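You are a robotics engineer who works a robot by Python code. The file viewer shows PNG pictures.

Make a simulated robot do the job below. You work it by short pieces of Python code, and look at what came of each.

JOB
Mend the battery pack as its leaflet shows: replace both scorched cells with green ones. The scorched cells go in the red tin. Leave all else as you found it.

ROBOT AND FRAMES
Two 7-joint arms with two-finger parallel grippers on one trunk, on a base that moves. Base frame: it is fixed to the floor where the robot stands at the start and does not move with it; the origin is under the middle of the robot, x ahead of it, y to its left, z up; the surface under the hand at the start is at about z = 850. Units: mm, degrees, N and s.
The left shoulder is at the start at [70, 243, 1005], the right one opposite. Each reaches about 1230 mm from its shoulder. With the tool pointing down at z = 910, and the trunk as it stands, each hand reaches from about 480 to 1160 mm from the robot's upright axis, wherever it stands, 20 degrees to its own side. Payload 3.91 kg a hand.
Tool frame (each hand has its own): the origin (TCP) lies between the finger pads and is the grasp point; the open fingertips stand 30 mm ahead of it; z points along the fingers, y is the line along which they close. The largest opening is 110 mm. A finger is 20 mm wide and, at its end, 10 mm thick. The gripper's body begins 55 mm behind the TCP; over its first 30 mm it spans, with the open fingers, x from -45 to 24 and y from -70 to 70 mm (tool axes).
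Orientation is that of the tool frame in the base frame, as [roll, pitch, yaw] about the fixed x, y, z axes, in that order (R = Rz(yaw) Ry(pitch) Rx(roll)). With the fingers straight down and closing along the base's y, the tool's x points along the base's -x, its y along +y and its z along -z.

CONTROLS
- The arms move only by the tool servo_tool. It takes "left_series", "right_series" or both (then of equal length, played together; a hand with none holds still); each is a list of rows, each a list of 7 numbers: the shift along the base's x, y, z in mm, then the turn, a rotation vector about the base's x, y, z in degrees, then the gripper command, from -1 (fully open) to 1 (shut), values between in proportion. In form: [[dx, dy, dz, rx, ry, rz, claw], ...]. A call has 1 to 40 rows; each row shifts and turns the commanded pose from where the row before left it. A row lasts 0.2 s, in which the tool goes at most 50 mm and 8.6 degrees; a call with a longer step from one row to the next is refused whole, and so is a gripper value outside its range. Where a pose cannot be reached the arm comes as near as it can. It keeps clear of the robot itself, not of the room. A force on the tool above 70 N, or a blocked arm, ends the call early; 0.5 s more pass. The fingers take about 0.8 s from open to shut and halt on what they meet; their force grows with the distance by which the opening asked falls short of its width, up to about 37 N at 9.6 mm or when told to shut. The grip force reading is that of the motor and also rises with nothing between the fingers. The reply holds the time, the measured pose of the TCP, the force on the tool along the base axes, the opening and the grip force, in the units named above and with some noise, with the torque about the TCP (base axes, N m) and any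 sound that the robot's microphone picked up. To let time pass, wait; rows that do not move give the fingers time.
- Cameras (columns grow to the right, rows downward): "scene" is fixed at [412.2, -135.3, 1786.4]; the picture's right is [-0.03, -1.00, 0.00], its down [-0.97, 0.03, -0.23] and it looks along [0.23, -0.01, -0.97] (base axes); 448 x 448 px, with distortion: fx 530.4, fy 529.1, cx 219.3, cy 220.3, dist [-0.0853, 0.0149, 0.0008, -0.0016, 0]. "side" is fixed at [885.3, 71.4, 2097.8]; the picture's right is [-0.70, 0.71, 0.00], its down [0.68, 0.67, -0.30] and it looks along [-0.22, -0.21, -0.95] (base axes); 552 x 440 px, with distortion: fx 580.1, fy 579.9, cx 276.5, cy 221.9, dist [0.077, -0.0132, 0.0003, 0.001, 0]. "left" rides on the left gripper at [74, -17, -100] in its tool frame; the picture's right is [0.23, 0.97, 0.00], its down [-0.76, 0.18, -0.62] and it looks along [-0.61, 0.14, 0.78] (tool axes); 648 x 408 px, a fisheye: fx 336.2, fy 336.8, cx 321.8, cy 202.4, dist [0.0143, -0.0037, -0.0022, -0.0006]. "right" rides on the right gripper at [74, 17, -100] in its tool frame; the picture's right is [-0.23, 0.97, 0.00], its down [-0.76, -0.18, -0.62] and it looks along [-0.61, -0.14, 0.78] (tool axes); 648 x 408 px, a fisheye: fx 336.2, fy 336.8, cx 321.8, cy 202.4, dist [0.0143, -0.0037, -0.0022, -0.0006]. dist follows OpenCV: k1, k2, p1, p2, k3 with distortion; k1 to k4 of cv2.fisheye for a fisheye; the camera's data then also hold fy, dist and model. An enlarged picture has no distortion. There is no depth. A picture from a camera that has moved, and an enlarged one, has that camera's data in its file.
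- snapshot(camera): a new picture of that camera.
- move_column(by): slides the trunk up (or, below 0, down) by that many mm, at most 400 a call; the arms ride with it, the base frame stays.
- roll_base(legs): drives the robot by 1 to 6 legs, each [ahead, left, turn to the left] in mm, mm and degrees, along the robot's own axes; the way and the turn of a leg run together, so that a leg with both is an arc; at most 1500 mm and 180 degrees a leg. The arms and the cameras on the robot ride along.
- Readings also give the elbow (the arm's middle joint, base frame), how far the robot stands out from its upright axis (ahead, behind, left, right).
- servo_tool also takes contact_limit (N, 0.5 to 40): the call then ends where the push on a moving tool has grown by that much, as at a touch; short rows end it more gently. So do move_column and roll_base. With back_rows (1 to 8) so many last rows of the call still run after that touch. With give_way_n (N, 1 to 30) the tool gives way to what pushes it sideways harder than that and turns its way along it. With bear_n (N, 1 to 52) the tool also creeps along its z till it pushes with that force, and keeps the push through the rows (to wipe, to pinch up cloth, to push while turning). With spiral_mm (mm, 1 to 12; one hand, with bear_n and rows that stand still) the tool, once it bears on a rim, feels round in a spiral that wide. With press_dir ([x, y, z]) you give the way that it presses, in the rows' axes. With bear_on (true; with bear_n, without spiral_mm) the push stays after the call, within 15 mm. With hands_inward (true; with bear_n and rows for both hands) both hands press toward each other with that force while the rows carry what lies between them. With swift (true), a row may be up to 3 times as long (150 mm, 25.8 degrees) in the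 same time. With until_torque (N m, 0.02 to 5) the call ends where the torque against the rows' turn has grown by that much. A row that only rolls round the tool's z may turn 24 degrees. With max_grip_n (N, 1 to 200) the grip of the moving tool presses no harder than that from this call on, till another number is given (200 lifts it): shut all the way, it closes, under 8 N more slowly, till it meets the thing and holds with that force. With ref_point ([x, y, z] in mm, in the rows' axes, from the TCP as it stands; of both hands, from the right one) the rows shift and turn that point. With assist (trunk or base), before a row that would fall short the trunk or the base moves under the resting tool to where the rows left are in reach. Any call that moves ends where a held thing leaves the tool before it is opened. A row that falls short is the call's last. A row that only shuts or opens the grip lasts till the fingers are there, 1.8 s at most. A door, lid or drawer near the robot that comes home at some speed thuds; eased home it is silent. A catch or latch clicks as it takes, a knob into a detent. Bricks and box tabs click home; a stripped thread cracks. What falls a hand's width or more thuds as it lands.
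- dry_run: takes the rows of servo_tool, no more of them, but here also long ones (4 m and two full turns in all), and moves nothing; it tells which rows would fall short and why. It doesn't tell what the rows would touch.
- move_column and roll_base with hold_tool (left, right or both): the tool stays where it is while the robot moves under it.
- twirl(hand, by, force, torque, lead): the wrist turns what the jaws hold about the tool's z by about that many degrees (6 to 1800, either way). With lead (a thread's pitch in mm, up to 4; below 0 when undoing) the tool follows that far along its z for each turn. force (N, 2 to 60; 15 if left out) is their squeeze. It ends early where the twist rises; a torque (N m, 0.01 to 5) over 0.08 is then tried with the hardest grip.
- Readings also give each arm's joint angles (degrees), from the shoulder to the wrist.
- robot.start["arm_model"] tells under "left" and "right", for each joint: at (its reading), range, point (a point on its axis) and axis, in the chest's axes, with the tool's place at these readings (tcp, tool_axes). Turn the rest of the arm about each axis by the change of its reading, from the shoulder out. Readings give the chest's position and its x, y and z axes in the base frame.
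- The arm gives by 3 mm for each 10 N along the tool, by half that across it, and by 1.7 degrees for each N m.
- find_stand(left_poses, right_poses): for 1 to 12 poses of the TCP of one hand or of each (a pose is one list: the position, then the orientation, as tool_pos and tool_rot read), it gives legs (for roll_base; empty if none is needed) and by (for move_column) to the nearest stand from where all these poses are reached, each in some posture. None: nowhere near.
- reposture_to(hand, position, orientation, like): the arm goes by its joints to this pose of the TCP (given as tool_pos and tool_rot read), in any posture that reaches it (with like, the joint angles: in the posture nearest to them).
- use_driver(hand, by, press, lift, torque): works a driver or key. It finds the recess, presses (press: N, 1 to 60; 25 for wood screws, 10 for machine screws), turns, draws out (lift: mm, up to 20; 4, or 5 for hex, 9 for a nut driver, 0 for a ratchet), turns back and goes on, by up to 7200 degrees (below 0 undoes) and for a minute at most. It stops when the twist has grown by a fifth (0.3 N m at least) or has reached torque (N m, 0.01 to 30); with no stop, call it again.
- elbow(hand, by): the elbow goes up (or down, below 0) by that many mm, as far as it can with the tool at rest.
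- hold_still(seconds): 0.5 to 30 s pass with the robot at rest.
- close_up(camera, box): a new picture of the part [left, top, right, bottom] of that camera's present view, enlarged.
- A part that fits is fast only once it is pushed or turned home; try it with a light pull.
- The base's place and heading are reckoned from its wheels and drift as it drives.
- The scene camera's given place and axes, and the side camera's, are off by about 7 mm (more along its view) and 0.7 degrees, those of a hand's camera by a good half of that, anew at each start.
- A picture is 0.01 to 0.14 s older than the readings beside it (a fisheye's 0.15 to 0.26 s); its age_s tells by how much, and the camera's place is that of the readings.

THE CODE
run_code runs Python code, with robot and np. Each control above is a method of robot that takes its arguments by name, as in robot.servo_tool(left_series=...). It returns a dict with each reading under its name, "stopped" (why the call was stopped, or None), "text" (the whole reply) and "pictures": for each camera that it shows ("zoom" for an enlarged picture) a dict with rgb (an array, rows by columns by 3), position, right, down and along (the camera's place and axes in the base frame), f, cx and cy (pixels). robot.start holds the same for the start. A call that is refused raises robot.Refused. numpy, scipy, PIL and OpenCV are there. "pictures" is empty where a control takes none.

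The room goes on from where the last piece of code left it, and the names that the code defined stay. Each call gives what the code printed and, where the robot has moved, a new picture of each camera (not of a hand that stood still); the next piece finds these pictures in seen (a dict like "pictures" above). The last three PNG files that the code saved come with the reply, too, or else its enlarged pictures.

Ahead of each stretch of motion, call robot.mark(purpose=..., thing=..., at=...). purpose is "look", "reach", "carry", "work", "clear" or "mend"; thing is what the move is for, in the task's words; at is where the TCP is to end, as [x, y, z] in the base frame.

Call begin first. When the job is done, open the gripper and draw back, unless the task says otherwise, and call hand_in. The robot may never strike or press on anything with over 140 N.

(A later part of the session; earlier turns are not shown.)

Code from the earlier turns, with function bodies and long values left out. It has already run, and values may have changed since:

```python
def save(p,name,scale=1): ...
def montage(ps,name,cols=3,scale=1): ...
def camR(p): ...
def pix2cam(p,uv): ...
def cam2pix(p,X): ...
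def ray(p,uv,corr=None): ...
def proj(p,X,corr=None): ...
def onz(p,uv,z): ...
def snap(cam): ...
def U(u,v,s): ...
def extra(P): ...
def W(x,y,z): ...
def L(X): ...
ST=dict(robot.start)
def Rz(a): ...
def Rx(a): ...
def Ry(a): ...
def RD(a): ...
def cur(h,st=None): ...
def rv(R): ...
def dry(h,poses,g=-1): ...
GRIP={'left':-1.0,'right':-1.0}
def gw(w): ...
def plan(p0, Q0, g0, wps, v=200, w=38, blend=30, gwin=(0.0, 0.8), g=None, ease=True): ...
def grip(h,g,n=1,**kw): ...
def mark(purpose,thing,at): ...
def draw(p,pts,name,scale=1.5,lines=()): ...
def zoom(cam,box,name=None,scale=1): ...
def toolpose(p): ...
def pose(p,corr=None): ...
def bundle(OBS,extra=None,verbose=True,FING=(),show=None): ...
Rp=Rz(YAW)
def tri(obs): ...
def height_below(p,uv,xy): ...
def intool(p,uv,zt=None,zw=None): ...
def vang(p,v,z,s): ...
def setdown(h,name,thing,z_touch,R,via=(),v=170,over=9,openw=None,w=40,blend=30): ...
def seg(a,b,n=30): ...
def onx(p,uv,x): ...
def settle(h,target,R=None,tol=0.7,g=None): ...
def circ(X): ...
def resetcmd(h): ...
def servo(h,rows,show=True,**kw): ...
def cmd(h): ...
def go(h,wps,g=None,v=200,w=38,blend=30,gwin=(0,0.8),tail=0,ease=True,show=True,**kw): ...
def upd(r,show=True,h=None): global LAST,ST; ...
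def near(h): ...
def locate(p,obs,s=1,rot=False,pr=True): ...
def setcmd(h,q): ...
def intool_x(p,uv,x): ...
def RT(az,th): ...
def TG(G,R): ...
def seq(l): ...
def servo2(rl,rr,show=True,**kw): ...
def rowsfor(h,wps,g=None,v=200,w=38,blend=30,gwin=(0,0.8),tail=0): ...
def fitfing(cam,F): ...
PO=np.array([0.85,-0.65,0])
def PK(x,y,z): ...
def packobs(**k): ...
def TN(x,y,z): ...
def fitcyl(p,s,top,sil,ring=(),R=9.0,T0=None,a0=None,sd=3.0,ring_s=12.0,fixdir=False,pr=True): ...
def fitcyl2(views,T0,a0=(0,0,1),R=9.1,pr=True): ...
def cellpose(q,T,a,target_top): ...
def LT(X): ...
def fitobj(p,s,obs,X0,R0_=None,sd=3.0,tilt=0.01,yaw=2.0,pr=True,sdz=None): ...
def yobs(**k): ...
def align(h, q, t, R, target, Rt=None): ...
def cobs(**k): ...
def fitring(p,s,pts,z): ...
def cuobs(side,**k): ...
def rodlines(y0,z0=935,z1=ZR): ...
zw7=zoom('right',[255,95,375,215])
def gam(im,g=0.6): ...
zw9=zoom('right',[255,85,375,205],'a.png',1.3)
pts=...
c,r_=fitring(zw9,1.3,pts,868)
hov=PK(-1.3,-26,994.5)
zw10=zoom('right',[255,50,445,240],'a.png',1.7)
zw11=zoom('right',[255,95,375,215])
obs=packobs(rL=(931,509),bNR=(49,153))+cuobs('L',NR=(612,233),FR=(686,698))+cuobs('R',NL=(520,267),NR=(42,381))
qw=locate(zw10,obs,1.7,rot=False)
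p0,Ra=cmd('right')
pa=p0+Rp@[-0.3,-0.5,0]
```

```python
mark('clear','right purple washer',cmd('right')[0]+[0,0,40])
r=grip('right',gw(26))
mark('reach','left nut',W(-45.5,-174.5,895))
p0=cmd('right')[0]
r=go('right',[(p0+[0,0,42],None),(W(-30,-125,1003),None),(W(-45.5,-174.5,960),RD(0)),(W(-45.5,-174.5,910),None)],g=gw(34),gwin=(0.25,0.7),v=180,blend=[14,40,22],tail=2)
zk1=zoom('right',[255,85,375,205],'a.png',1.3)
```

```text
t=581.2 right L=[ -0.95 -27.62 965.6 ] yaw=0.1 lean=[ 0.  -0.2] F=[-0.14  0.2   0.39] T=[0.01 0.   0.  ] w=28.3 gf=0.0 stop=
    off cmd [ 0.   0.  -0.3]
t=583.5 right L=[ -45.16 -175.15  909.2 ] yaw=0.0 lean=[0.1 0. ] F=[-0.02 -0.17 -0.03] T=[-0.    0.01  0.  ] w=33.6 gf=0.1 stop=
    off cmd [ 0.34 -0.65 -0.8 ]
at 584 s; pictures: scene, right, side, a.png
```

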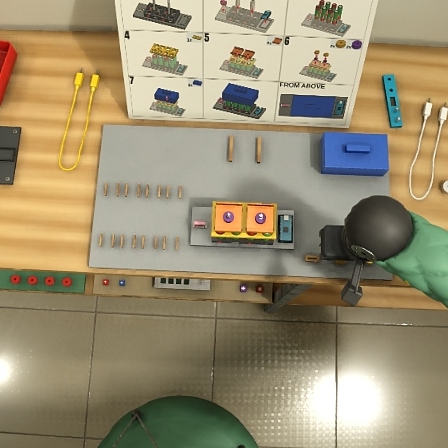

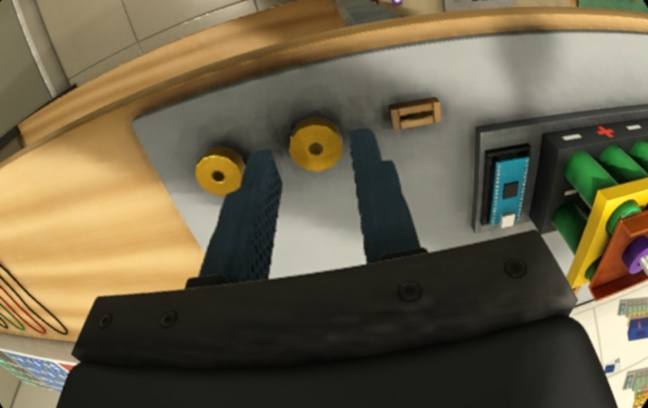

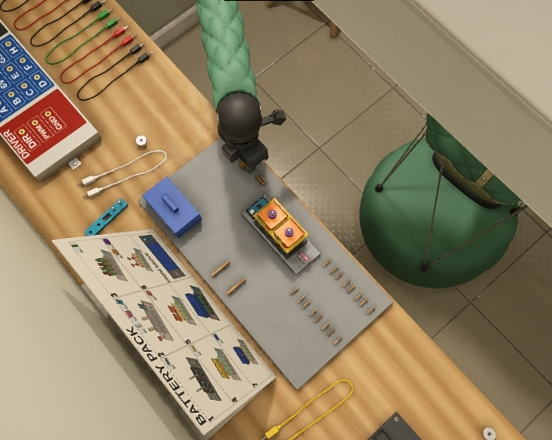

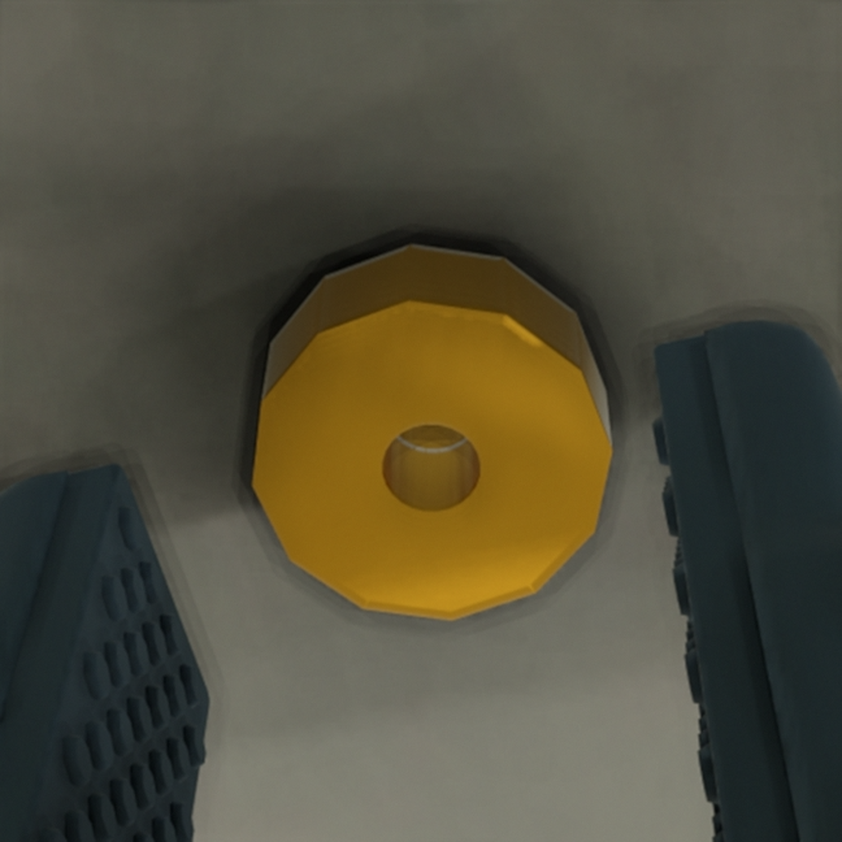

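```python
def nutfit(p,s,v,z):
    X=onz(p,[U(*u,s) for u in v],z); c,r_=circ(X); Y=(X-[c[0],c[1],z])@Rp
    a=np.degrees(np.angle(np.exp(12j*np.arctan2(Y[:,1],Y[:,0])).sum()))/12
    return np.array([c[0],c[1],z]),r_,a
def flatyaw(a,y0): return y0+(((a+15)-(y0+90)+15)%30-15)
v=[(410,301),(505,314),(581,371),(613,451),(595,531),(534,593),(450,620),(362,610),(290,560),(252,483),(261,401),(319,333)]
for z in (873,874.3,875.5): c,r_,a=nutfit(zk1,1.3,v,z); print(L(c),r_,a)
c,r_,a=nutfit(zk1,1.3,v,874.0); yw=flatyaw(a,0); print(yw)
near('right')
r=go('right',[(c+[0,0,20.3],RD(yw))],g=gw(29),v=50,w=20,tail=1)
r=grip('right',1.0,max_grip_n=18)
assert 21.5<ST['right_width']<25
mark('carry','left nut',PK(0,26,981))
p0=cmd('right')[0]
hov=PK(-0.5,26,997)
r=go('right',[(p0+[0,0,105],None),(hov+Rp@[-10,-55,22],RD(0)),(hov+[0,0,18],None),(hov,None)],v=150,blend=[45,25,10],tail=2)
zk2=zoom('right',[205,40,385,220],'a.png',1.7)
zk3=zoom('right',[255,95,375,215],'b.png',1.3)
```

```text
[ -46.59 -174.12  873.  ] 12.482140934750923 -7.425302562447155
[ -47.29 -173.93  874.3 ] 12.363388969555364 -7.42530256244716
[ -47.93 -173.76  875.5 ] 12.253771770930316 -7.425302562447197
7.574697437552828
t=584.6 right L=[ -48.57 -175.2   894.6 ] yaw=7.5 lean=[-0.06 -0.31] F=[0.5  0.04 0.3 ] T=[ 0.01 -0.03  0.01] w=29.1 gf=0.1 stop=
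    off cmd [-1.44 -1.22  0.3 ]
t=585.6 right L=[ -49.03 -175.74  894.5 ] yaw=7.4 lean=[0.17 0.22] F=[0.3  0.05 0.32] T=[ 0.01  0.01 -0.01] w=22.6 gf=15.6 stop=
    off cmd [-1.16 -1.13  0.05]
t=589.0 right L=[  1.52  27.51 999.8 ] yaw=0.2 lean=[-0.2  0.2] F=[-0.02  0.27 -0.36] T=[-0.01  0.02  0.01] w=22.6 gf=15.8 stop=
    off cmd [1.17 2.16 2.8 ]
at 589 s; pictures: scene, right, side, a.png, b.png
```

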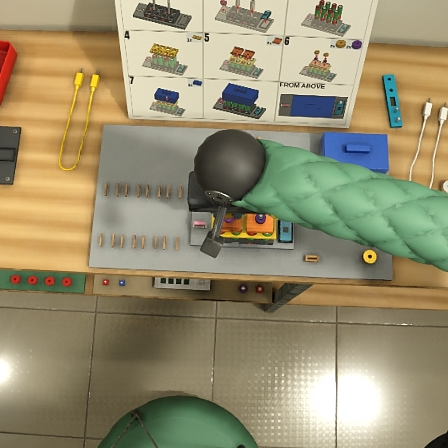

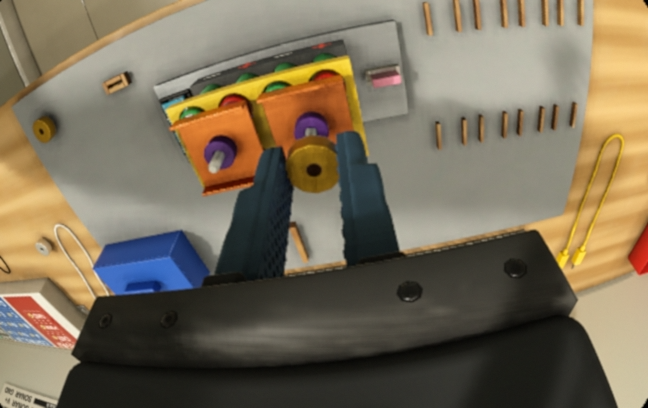

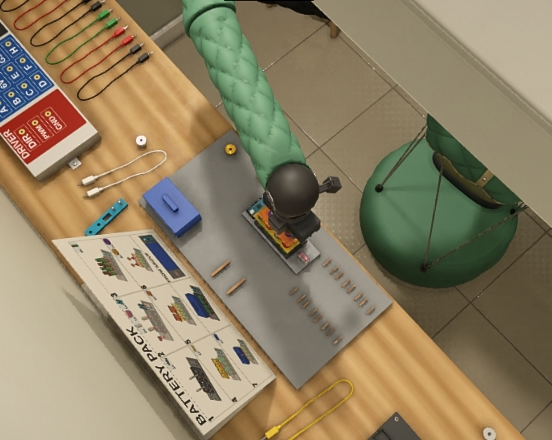

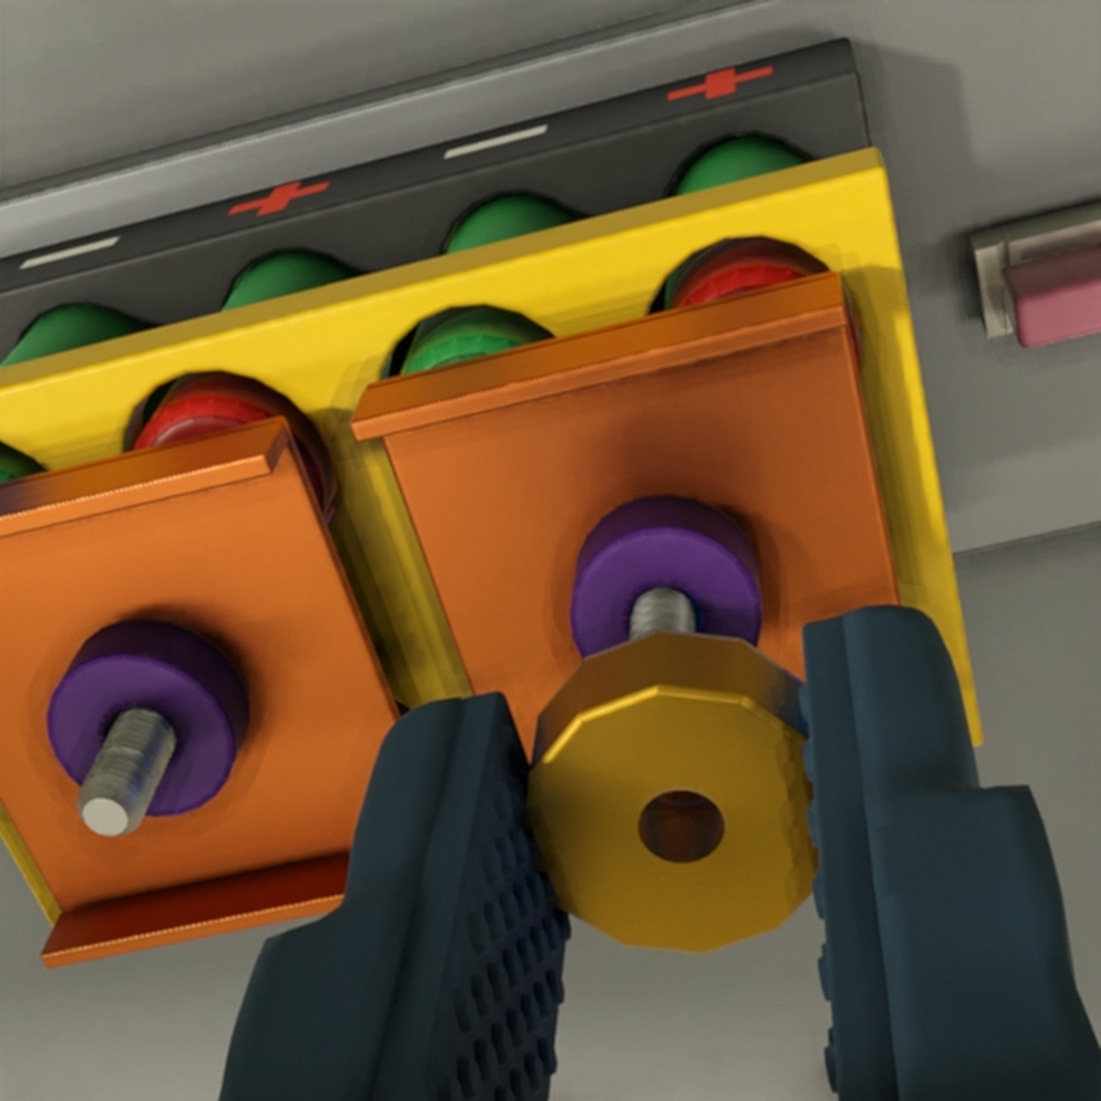

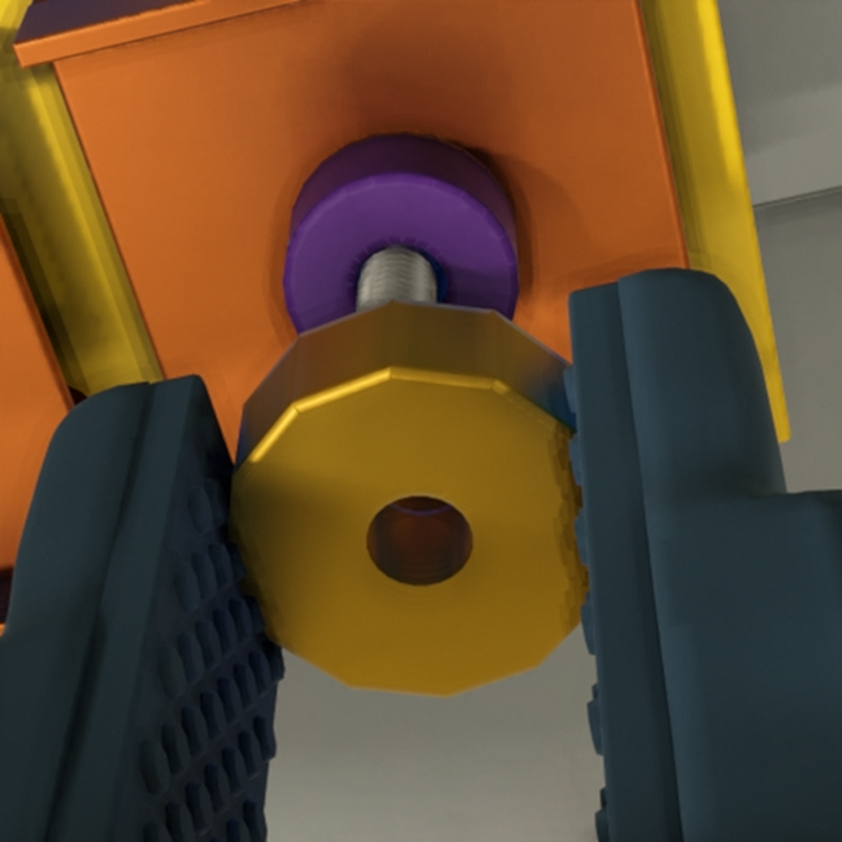

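```python
print([k for k in ST.keys() if k.startswith('right')])
print(zk2.keys())
q=locate(zk2, packobs(rR=(105,817),bNL=(858,70),NL=(884,167),FL=(984,743))+cuobs('L',NR=(350,424),NL=(844,307))+cuobs('R',NL=(264,456),FR=(44,968)),1.7)
print(q)
```

```text
['right_tool_pos', 'right_tool_rot', 'right_force', 'right_ft_torque', 'right_width', 'right_grasp_force', 'right_joint angles', 'right_elbow', "right joints allow a turn about the tool's z of", 'right hand out of reach, approached as far as the arm can', 'right_mean force']
dict_keys(['position', 'right', 'down', 'along', 'f', 'cx', 'cy', 'age_s', 'rgb', 'cam', 'tool', 'w'])
true tool [  1.92  26.89 998.42] minus reading [ 0.4  -0.62 -1.38] rot [ 0.  0. -0.] res [  1.78   3.81 140.37  92.6    3.2    3.72   3.85   0.64]
{'position': array([ 551.3, -133.5, 1099.9]), 'right': array([0.29, 0.96, 0.  ]), 'down': array([ 0.75, -0.23,  0.62]), 'along': array([ 0.6 , -0.18, -0.78]), 'f': 1080.8, 'cx': 424.8, 'cy': 588.9, 'age_s': 0.234, 'rgb': array([[[148, 144, 133],
        [146, 143, 131],
        [146, 143, 131],
        ...,
        [135, 134, 122],
        [136, 134, 122],
        [136, 134, 121]],

       [[145, 142, 130],
        [144, 140, 128],
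        [146, 142, 130],
        ...,
        [138, 137, 125],
        [135, 134, 122],
        [135, 133, 120]],

       [[146, 143, 130],
        [144, 141, 129],
        [144, 140, 128],
        ...,
        [136, 136, 124],
        [137, 136, 124],
        [137, 136, 123]],

       ...,

       [[148, 147, 133],
        [146, 145, 132],
        [147, 146, 133],
        ...,
        [ 25,  35,  35],
        [ 26,  37,  37],
        [ 28,  38,  38]],

       [[148, 147, 133],
        [148, 147, 134],
        [146, 146, 133],
        ...,
        [ 25,  34,  34],
        [ 26,  35,  35],
        [ 28,  36,  36]],

       [[148, 147, 133],
        [149, 148, 135],
        [147, 146, 134],
        ...,
        [ 25,  34,  34],
        [ 26,  35,  35],
        [ 28,  36,  35]]], shape=(648, 648, 3), dtype=uint8), 'cam': 'right', 'tool': (array([ 622.76, -157.15,  998.42]), array([[-1.  ,  0.07, -0.  ],
       [ 0.07,  1.  ,  0.  ],
       [ 0.  ,  0.  , -1.  ]])), 'w': 22.6}
at 589 s; pictures: none, as the robot has not moved
```

```python
q=locate(zk2, packobs(rR=(105,817),bNL=(858,70))+cuobs('L',NR=(350,424),NL=(844,307))+cuobs('R',NL=(264,456),FR=(44,968)),1.7)
print(L(q['tool'][0]) if 'tool' in q else None)
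for k,v in q.items():
    if k!='rgb': print(k,v)
print('nut hole', intool(zk3,U(419,540,1.3),zt=20.5), intool(zk2,U(681,826,1.7),zt=20.5))
print(PK(0,26,997), L(PK(0,26,997)))
za=zoom('right',[205,40,385,220],'za',1.7)
zb=zoom('right',[255,95,375,215],'zb',1.3)
```

```text
true tool [  1.67  27.33 999.19] minus reading [ 0.15 -0.19 -0.61] rot [ 0. -0. -0.] res [2.71 1.39 2.84 2.57 3.94 0.56]
[  1.67  27.33 999.19]
position [ 551.3 -133.5 1099.9]
right [0.29 0.96 0.  ]
down [ 0.75 -0.23  0.62]
along [ 0.6  -0.18 -0.78]
f 1080.8
cx 424.8
cy 588.9
age_s 0.234
cam right
tool (array([ 622.53, -156.7 ,  999.19]), array([[-1.  ,  0.07, -0.  ],
       [ 0.07,  1.  ,  0.  ],
       [ 0.  ,  0.  , -1.  ]]))
w 22.6
nut hole [ 0.13  0.08 20.5 ] [ 0.13  0.08 20.5 ]
[ 621.57 -158.61  997.  ] [  0.85  25.35 997.  ]
Traceback (most recent call last):
  File "code103", line 7, in <module>
    za=zoom('right',[205,40,385,220],'za',1.7)
  File "code15", line 4, in zoom
    p=_zoom(cam,box,name,scale)
  File "code5", line 55, in zoom
    if name: save(p,name,scale)
             ~~~~^^^^^^^^^^^^^^
  File "code1", line 8, in save
    im.save(name)
    ~~~~~~~^^^^^^
ValueError: unknown file extension:
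at 589 s; pictures: 374_zoom.png
```

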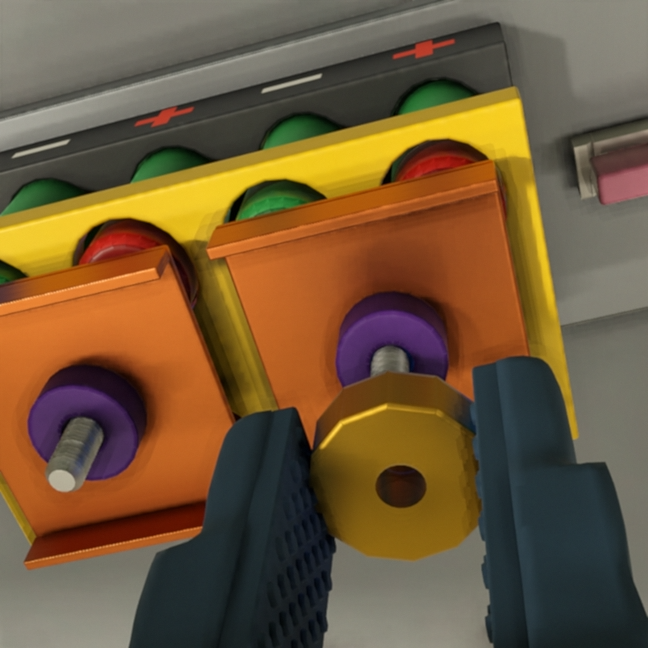

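```python
t,R=q['tool']
pts=[PK(0,26,z) for z in (942.5,946,950,957.7)]+[PK(0,-26,z) for z in (942.5,950,957.7)]+[t+R@np.array([0.13,0.08,zz]) for zz in (20.5,35,41.5,50,56.7)]
draw(q,pts,'d1.png',1.7)
zb=zoom('right',[255,95,375,215],'zb.png',1.3)
print(ST['right_joint angles'],ST['right_elbow'],ST['right_tool_rot'])
```

```text
[122.4, 47.4, -105.5, 120.5, -67.2, 86.6, -106.4] [406.4, -612.9, 1205.7] [179.8, -0.2, 176.0]
at 589 s; pictures: d1.png, zb.png
```

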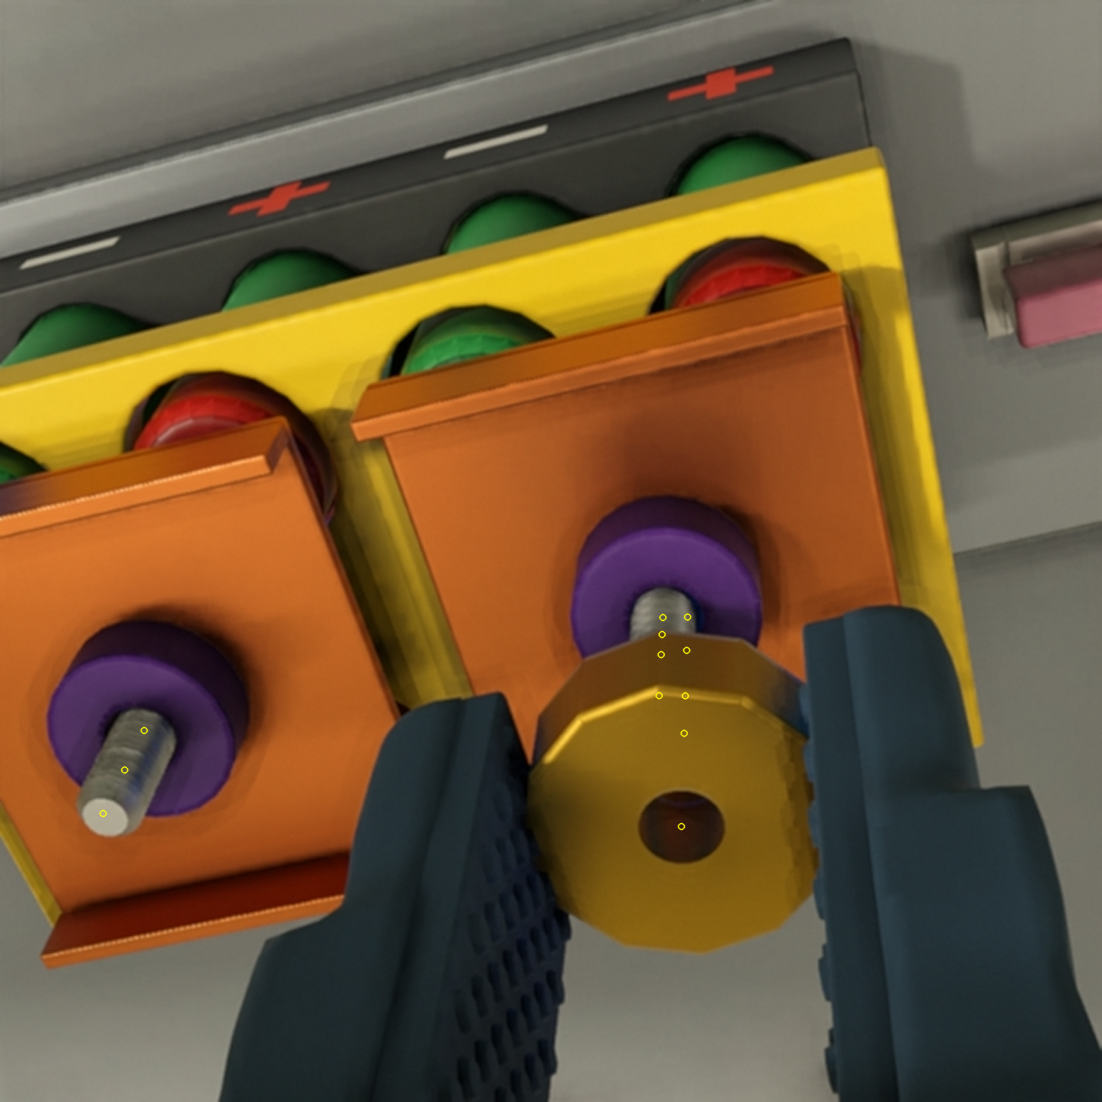

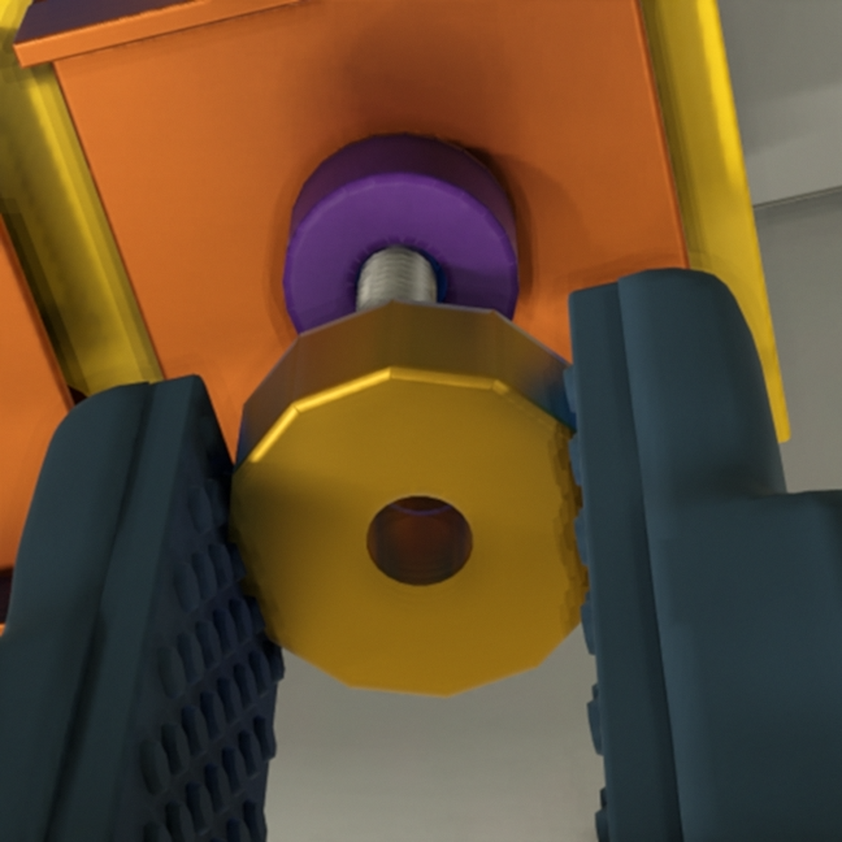

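```python
setcmd('right',q)
mark('carry','left nut',PK(0.1,25.9,981))
r=go('right',[(PK(0.1,25.9,995),RD(0))],v=14,tail=2)
za=zoom('right',[205,40,385,220],'za.png',1.7)
zb=zoom('right',[255,95,375,215],'zb.png',1.3)
```

```text
t=590.3 right L=[  0.79  23.85 994.5 ] yaw=-0.2 lean=[ 0.1 -0.1] F=[-0.37 -0.64 -0.34] T=[-0.01 -0.   -0.03] w=22.6 gf=16.2 stop=
    off cmd [-0.16 -1.4  -0.5 ]
at 590 s; pictures: scene, right, side, za.png, zb.png
```

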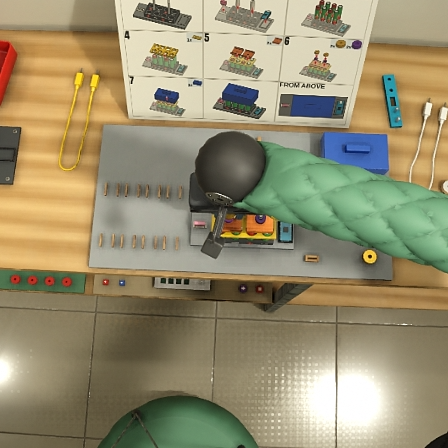

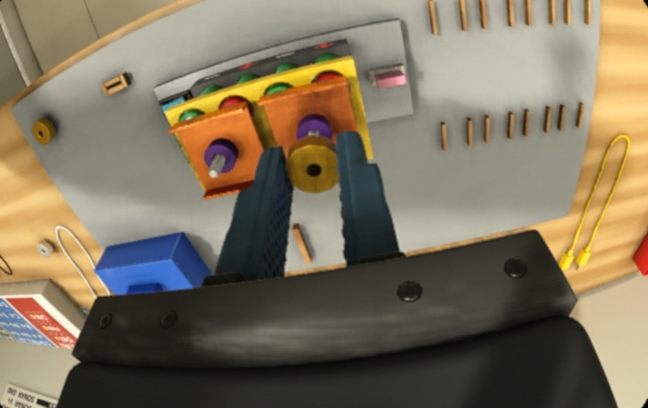

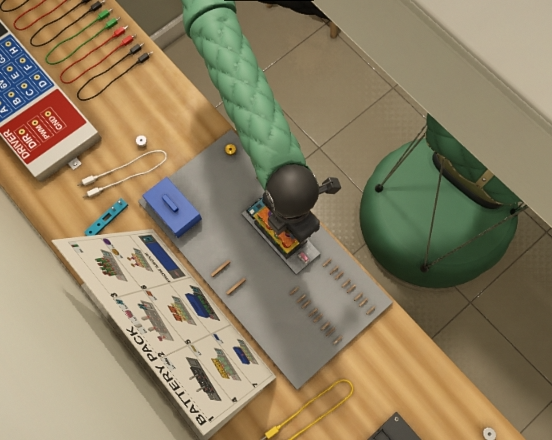

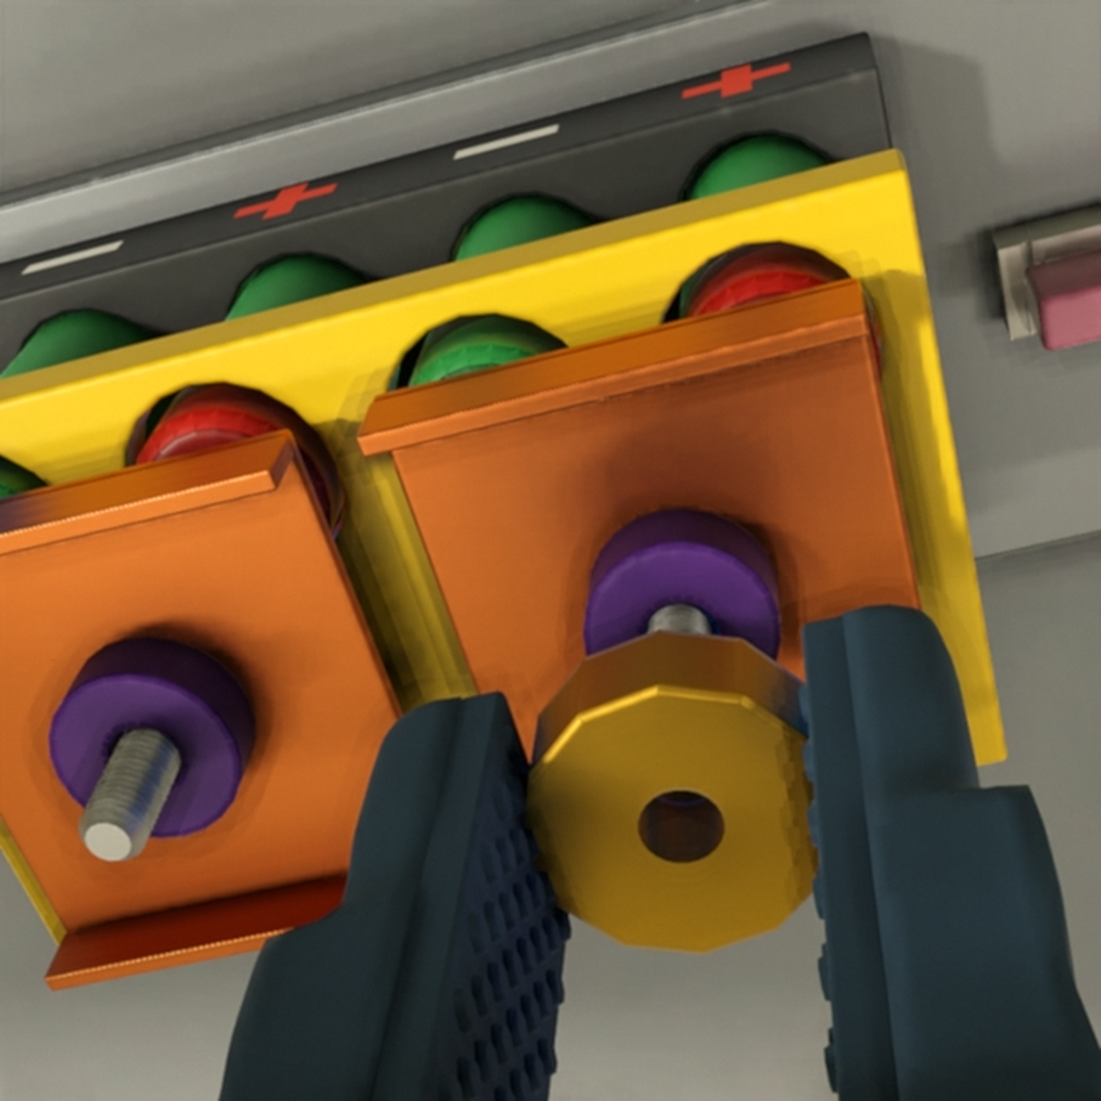

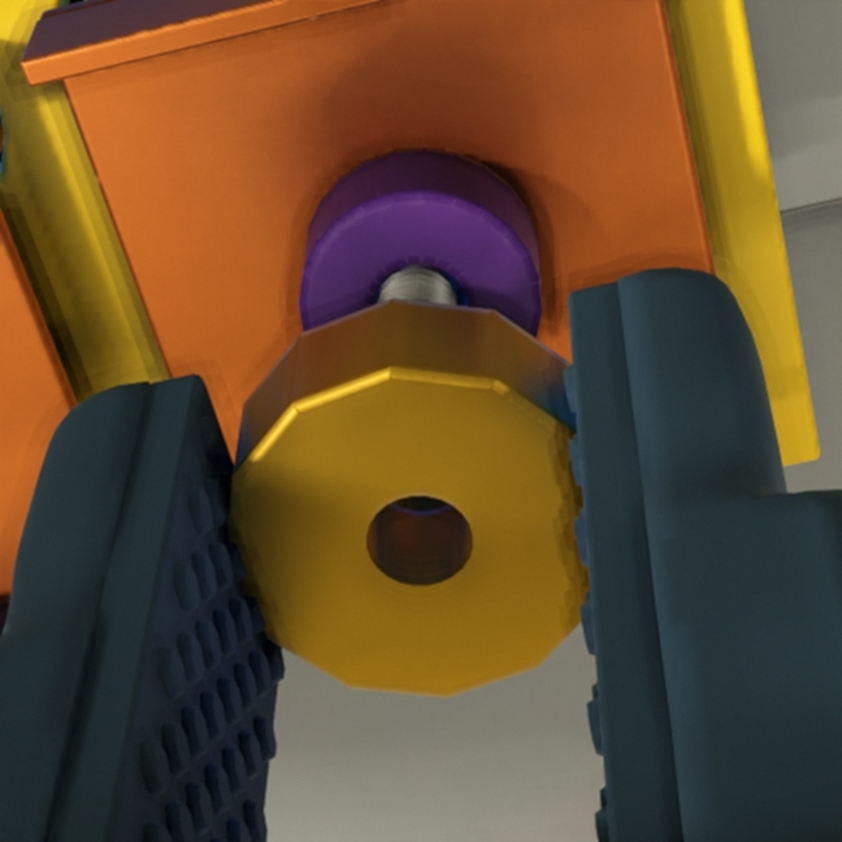

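```python
q=locate(za, packobs(rR=(107,840),bNL=(877,66))+cuobs('L',NR=(358,436),NL=(866,314))+cuobs('R',NL=(270,472),FR=(46,988)),1.7)
t,R=q['tool']
print(L(t)-L(PK(0,26,0)))
pts=[PK(0,26,z) for z in (942.5,946,950,957.7)]+[PK(0,-26,z) for z in (942.5,950,957.7)]+[t+R@np.array([0.13,0.08,zz]) for zz in (20.5,35,t[2]-942.5)]
draw(q,pts,'d1.png',1.7)
```

```text
true tool [  2.    25.81 994.26] minus reading [ 1.21  1.96 -0.24] rot [ 0. -0. -0.] res [2.56 1.37 2.81 2.19 5.76 1.65]
[  1.15   0.46 994.26]
at 590 s; pictures: d1.png
```

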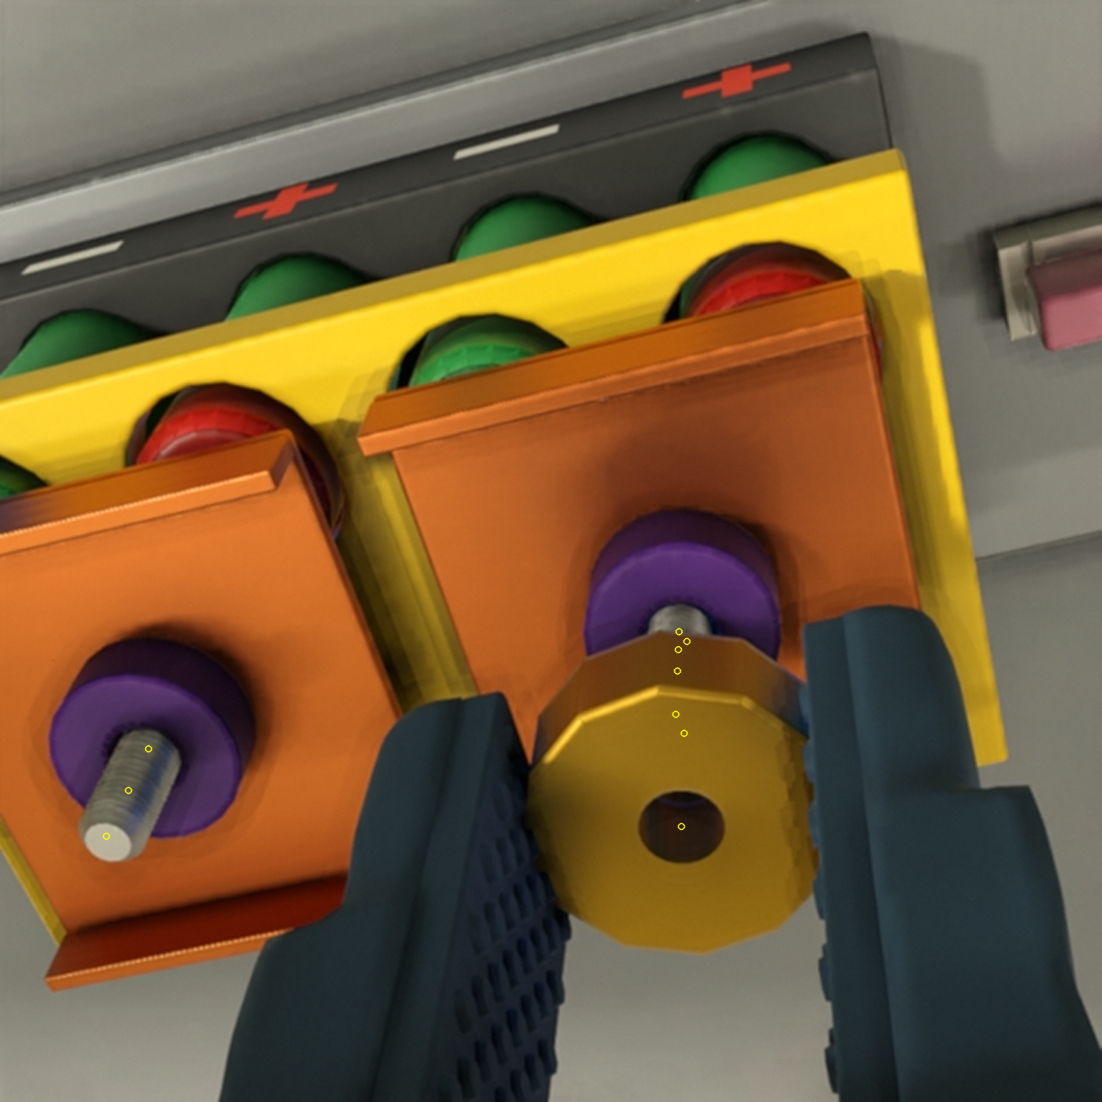

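```python
setcmd('right',q)
r=go('right',[(PK(0.15,25.9,993.8),RD(0)),(PK(0.15,25.9,979),None)],v=10,blend=0.5,ease=False,contact_limit=5)
print(r.get('heard'), r['stopped'])
za=zoom('right',[205,40,385,220],'za.png',1.7)
zb=zoom('right',[255,95,375,215],'zb.png',1.3)
```

```text
t=592.4 right L=[  0.59  25.14 982.5 ] yaw=-0.0 lean=[ 0.2 -0.1] F=[0.33 1.03 1.1 ] T=[ 0.02 -0.02  0.03] w=22.6 gf=15.2 stop=stopped in row 8 (right hand): the force on the tool changed by as much as was asked; the commanded pose now l
None stopped in row 8 (right hand): the force on the tool changed by as much as was asked; the commanded pose now lies on the row's line, as far along as the tool got
at 592 s; pictures: scene, right, side, za.png, zb.png
```

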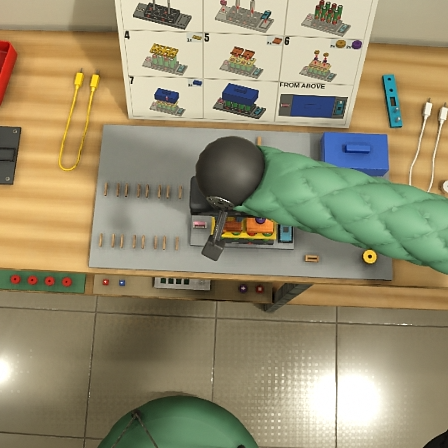

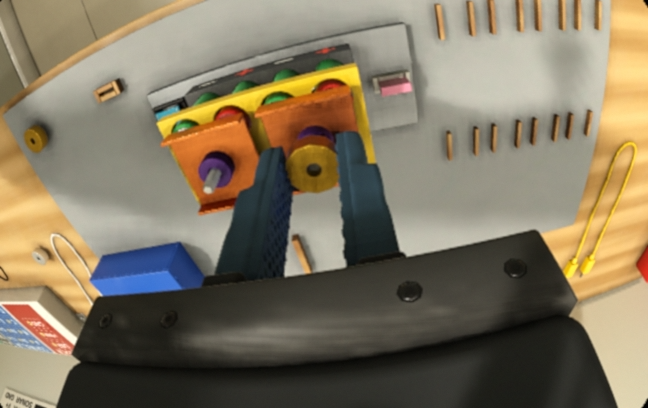

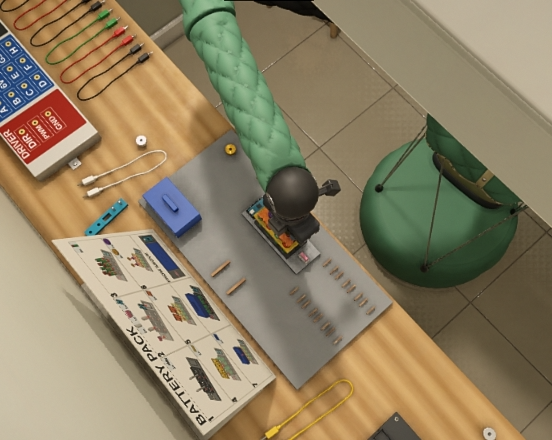

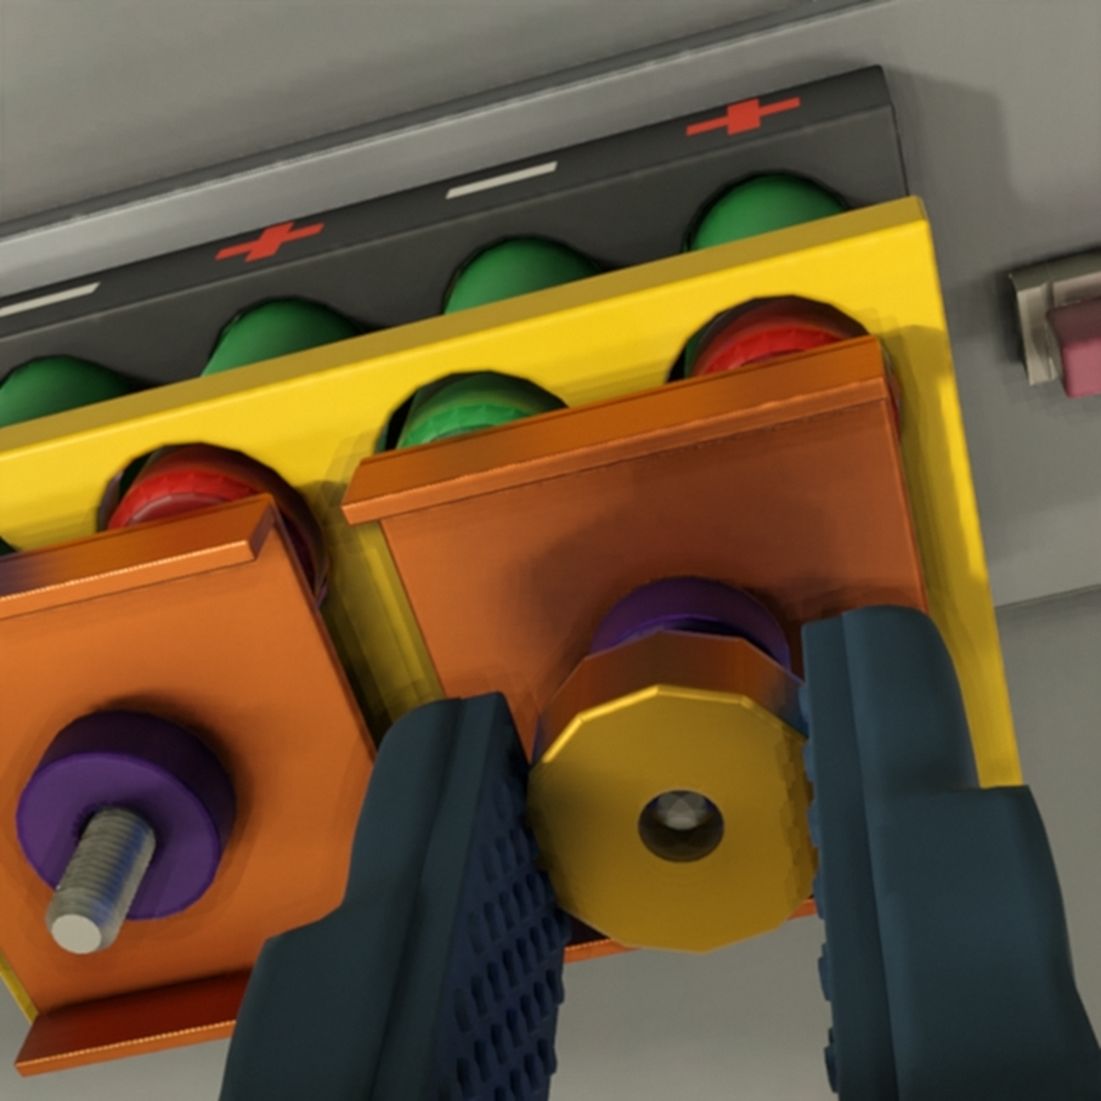

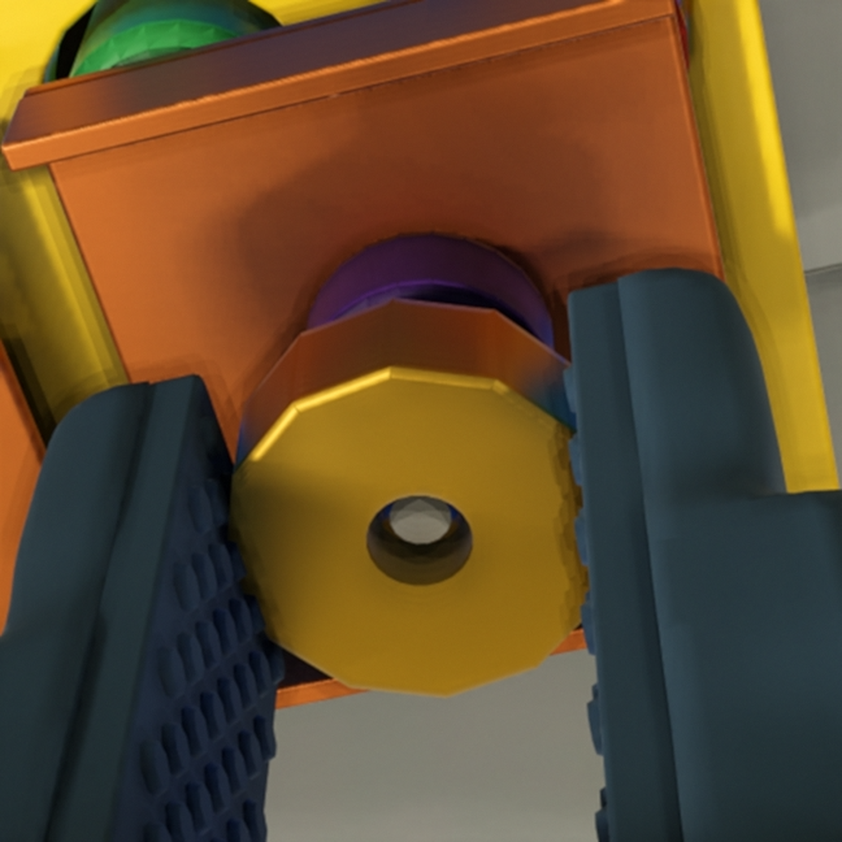

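```python
q=locate(za, packobs(rR=(77,933),bNL=(892,103))+cuobs('L',NR=(341,505),NL=(885,377))+cuobs('R',NL=(248,539),FR=(15,1072)),1.7)
t,R=q['tool']
print(L(t)-L(PK(0,26,0)), 'nut top', t[2]-20.5)
print(intool(zb,U(420,521,1.3),zt=t[2]-957.7))
print(r['text'])
```

```text
true tool [  1.    25.44 981.46] minus reading [ 0.4   0.31 -1.04] rot [ 0. -0. -0.] res [4.3  1.55 3.5  4.28 4.07 1.4 ]
[  0.15   0.09 981.46] nut top 960.9565930292434
[-0.48 -0.06 23.76]
time: 592.4
left_tool_pos: [540.6, 471.4, 1080.0]
left_tool_rot: [179.6, -20.0, -73.9]
left_force: [0.4, -0.1, 0.2]
left_ft_torque: [0.02, 0.01, 0.01]
left_width: 60.0
left_grasp_force: 0.0
left_joint angles: [147.0, 84.9, -118.0, 119.2, -59.2, 96.2, -34.1]
left_elbow: [129.1, 778.3, 1058.8]
right_tool_pos: [621.3, -158.8, 982.5]
right_tool_rot: [-179.9, 0.2, 175.8]
right_force: [0.4, 1.0, 1.1]
right_ft_torque: [0.02, -0.02, 0.03]
right_width: 22.6
right_grasp_force: 15.2
right_joint angles: [121.8, 47.5, -106.6, 121.3, -68.6, 85.6, -105.8]
right_elbow: [408.7, -617.0, 1203.4]
right joints allow a turn about the tool's z of: [290.0, -70.0]
trunk travel left (down, up): [-447.0, 493.0]
robot x, y, heading: [0.6, 1.8, -0.1]
stands out: [675.0, 270.0, 865.0, 703.0]
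chest position: [7.3, 2.2, 1002.3]
chest axes: [[1.0, 0.0, -0.0068], [0.0, 1.0, -0.0021], [0.0068, 0.0021, 1.0]]
stopped in row 8 (right hand): the force on the tool changed by as much as was asked; the commanded pose now lies on the row's line, as far along as the tool got
at 592 s; pictures: none, as the robot has not moved
```

```python
mark('work','left nut',PK(0,26,976.5))
r=robot.twirl(hand='right',by=1800,force=18,torque=0.2,lead=1.0)
upd(r,h='right')
print(r['text'][r['text'].find('right_tool_pos'):])
resetcmd('right'); GRIP['right']=gw(ST['right_width'])
za=zoom('right',[205,40,385,220],'za.png',1.7)
zb=zoom('right',[255,95,375,215],'zb.png',1.3)
```

```text
t=659.9 right L=[  1.71  25.02 977.9 ] yaw=89.8 lean=[-0.6 -0.2] F=[-0.1   0.13 -0.37] T=[0.01 0.   0.  ] w=35.6 gf=0.1 stop=
    ['fingers rolled: 1350.0', 'strokes: 8']
right_tool_pos: [622.4, -159.0, 977.9]
right_tool_rot: [179.4, -0.2, -94.4]
right_force: [-0.5, -0.7, 0.0]
right_mean force: [-0.09, 0.14, -0.37]
right_ft_torque: [0.01, 0.0, 0.0]
right_width: 35.6
right_grasp_force: 0.1
right_joint angles: [85.3, 45.0, -63.4, 120.9, -80.4, 111.8, 171.4]
right_elbow: [473.7, -601.5, 982.8]
trunk travel left (down, up): [-445.0, 495.0]
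robot x, y, heading: [0.6, 1.8, -0.1]
stands out: [681.0, 270.0, 865.0, 692.0]
chest position: [7.1, 1.7, 1000.2]
chest axes: [[1.0, 0.0, -0.0072], [0.0, 1.0, -0.0021], [0.0072, 0.0021, 1.0]]
fingers rolled: 1350.0
strokes: 8
at 660 s; pictures: scene, right, side, za.png, zb.png
```

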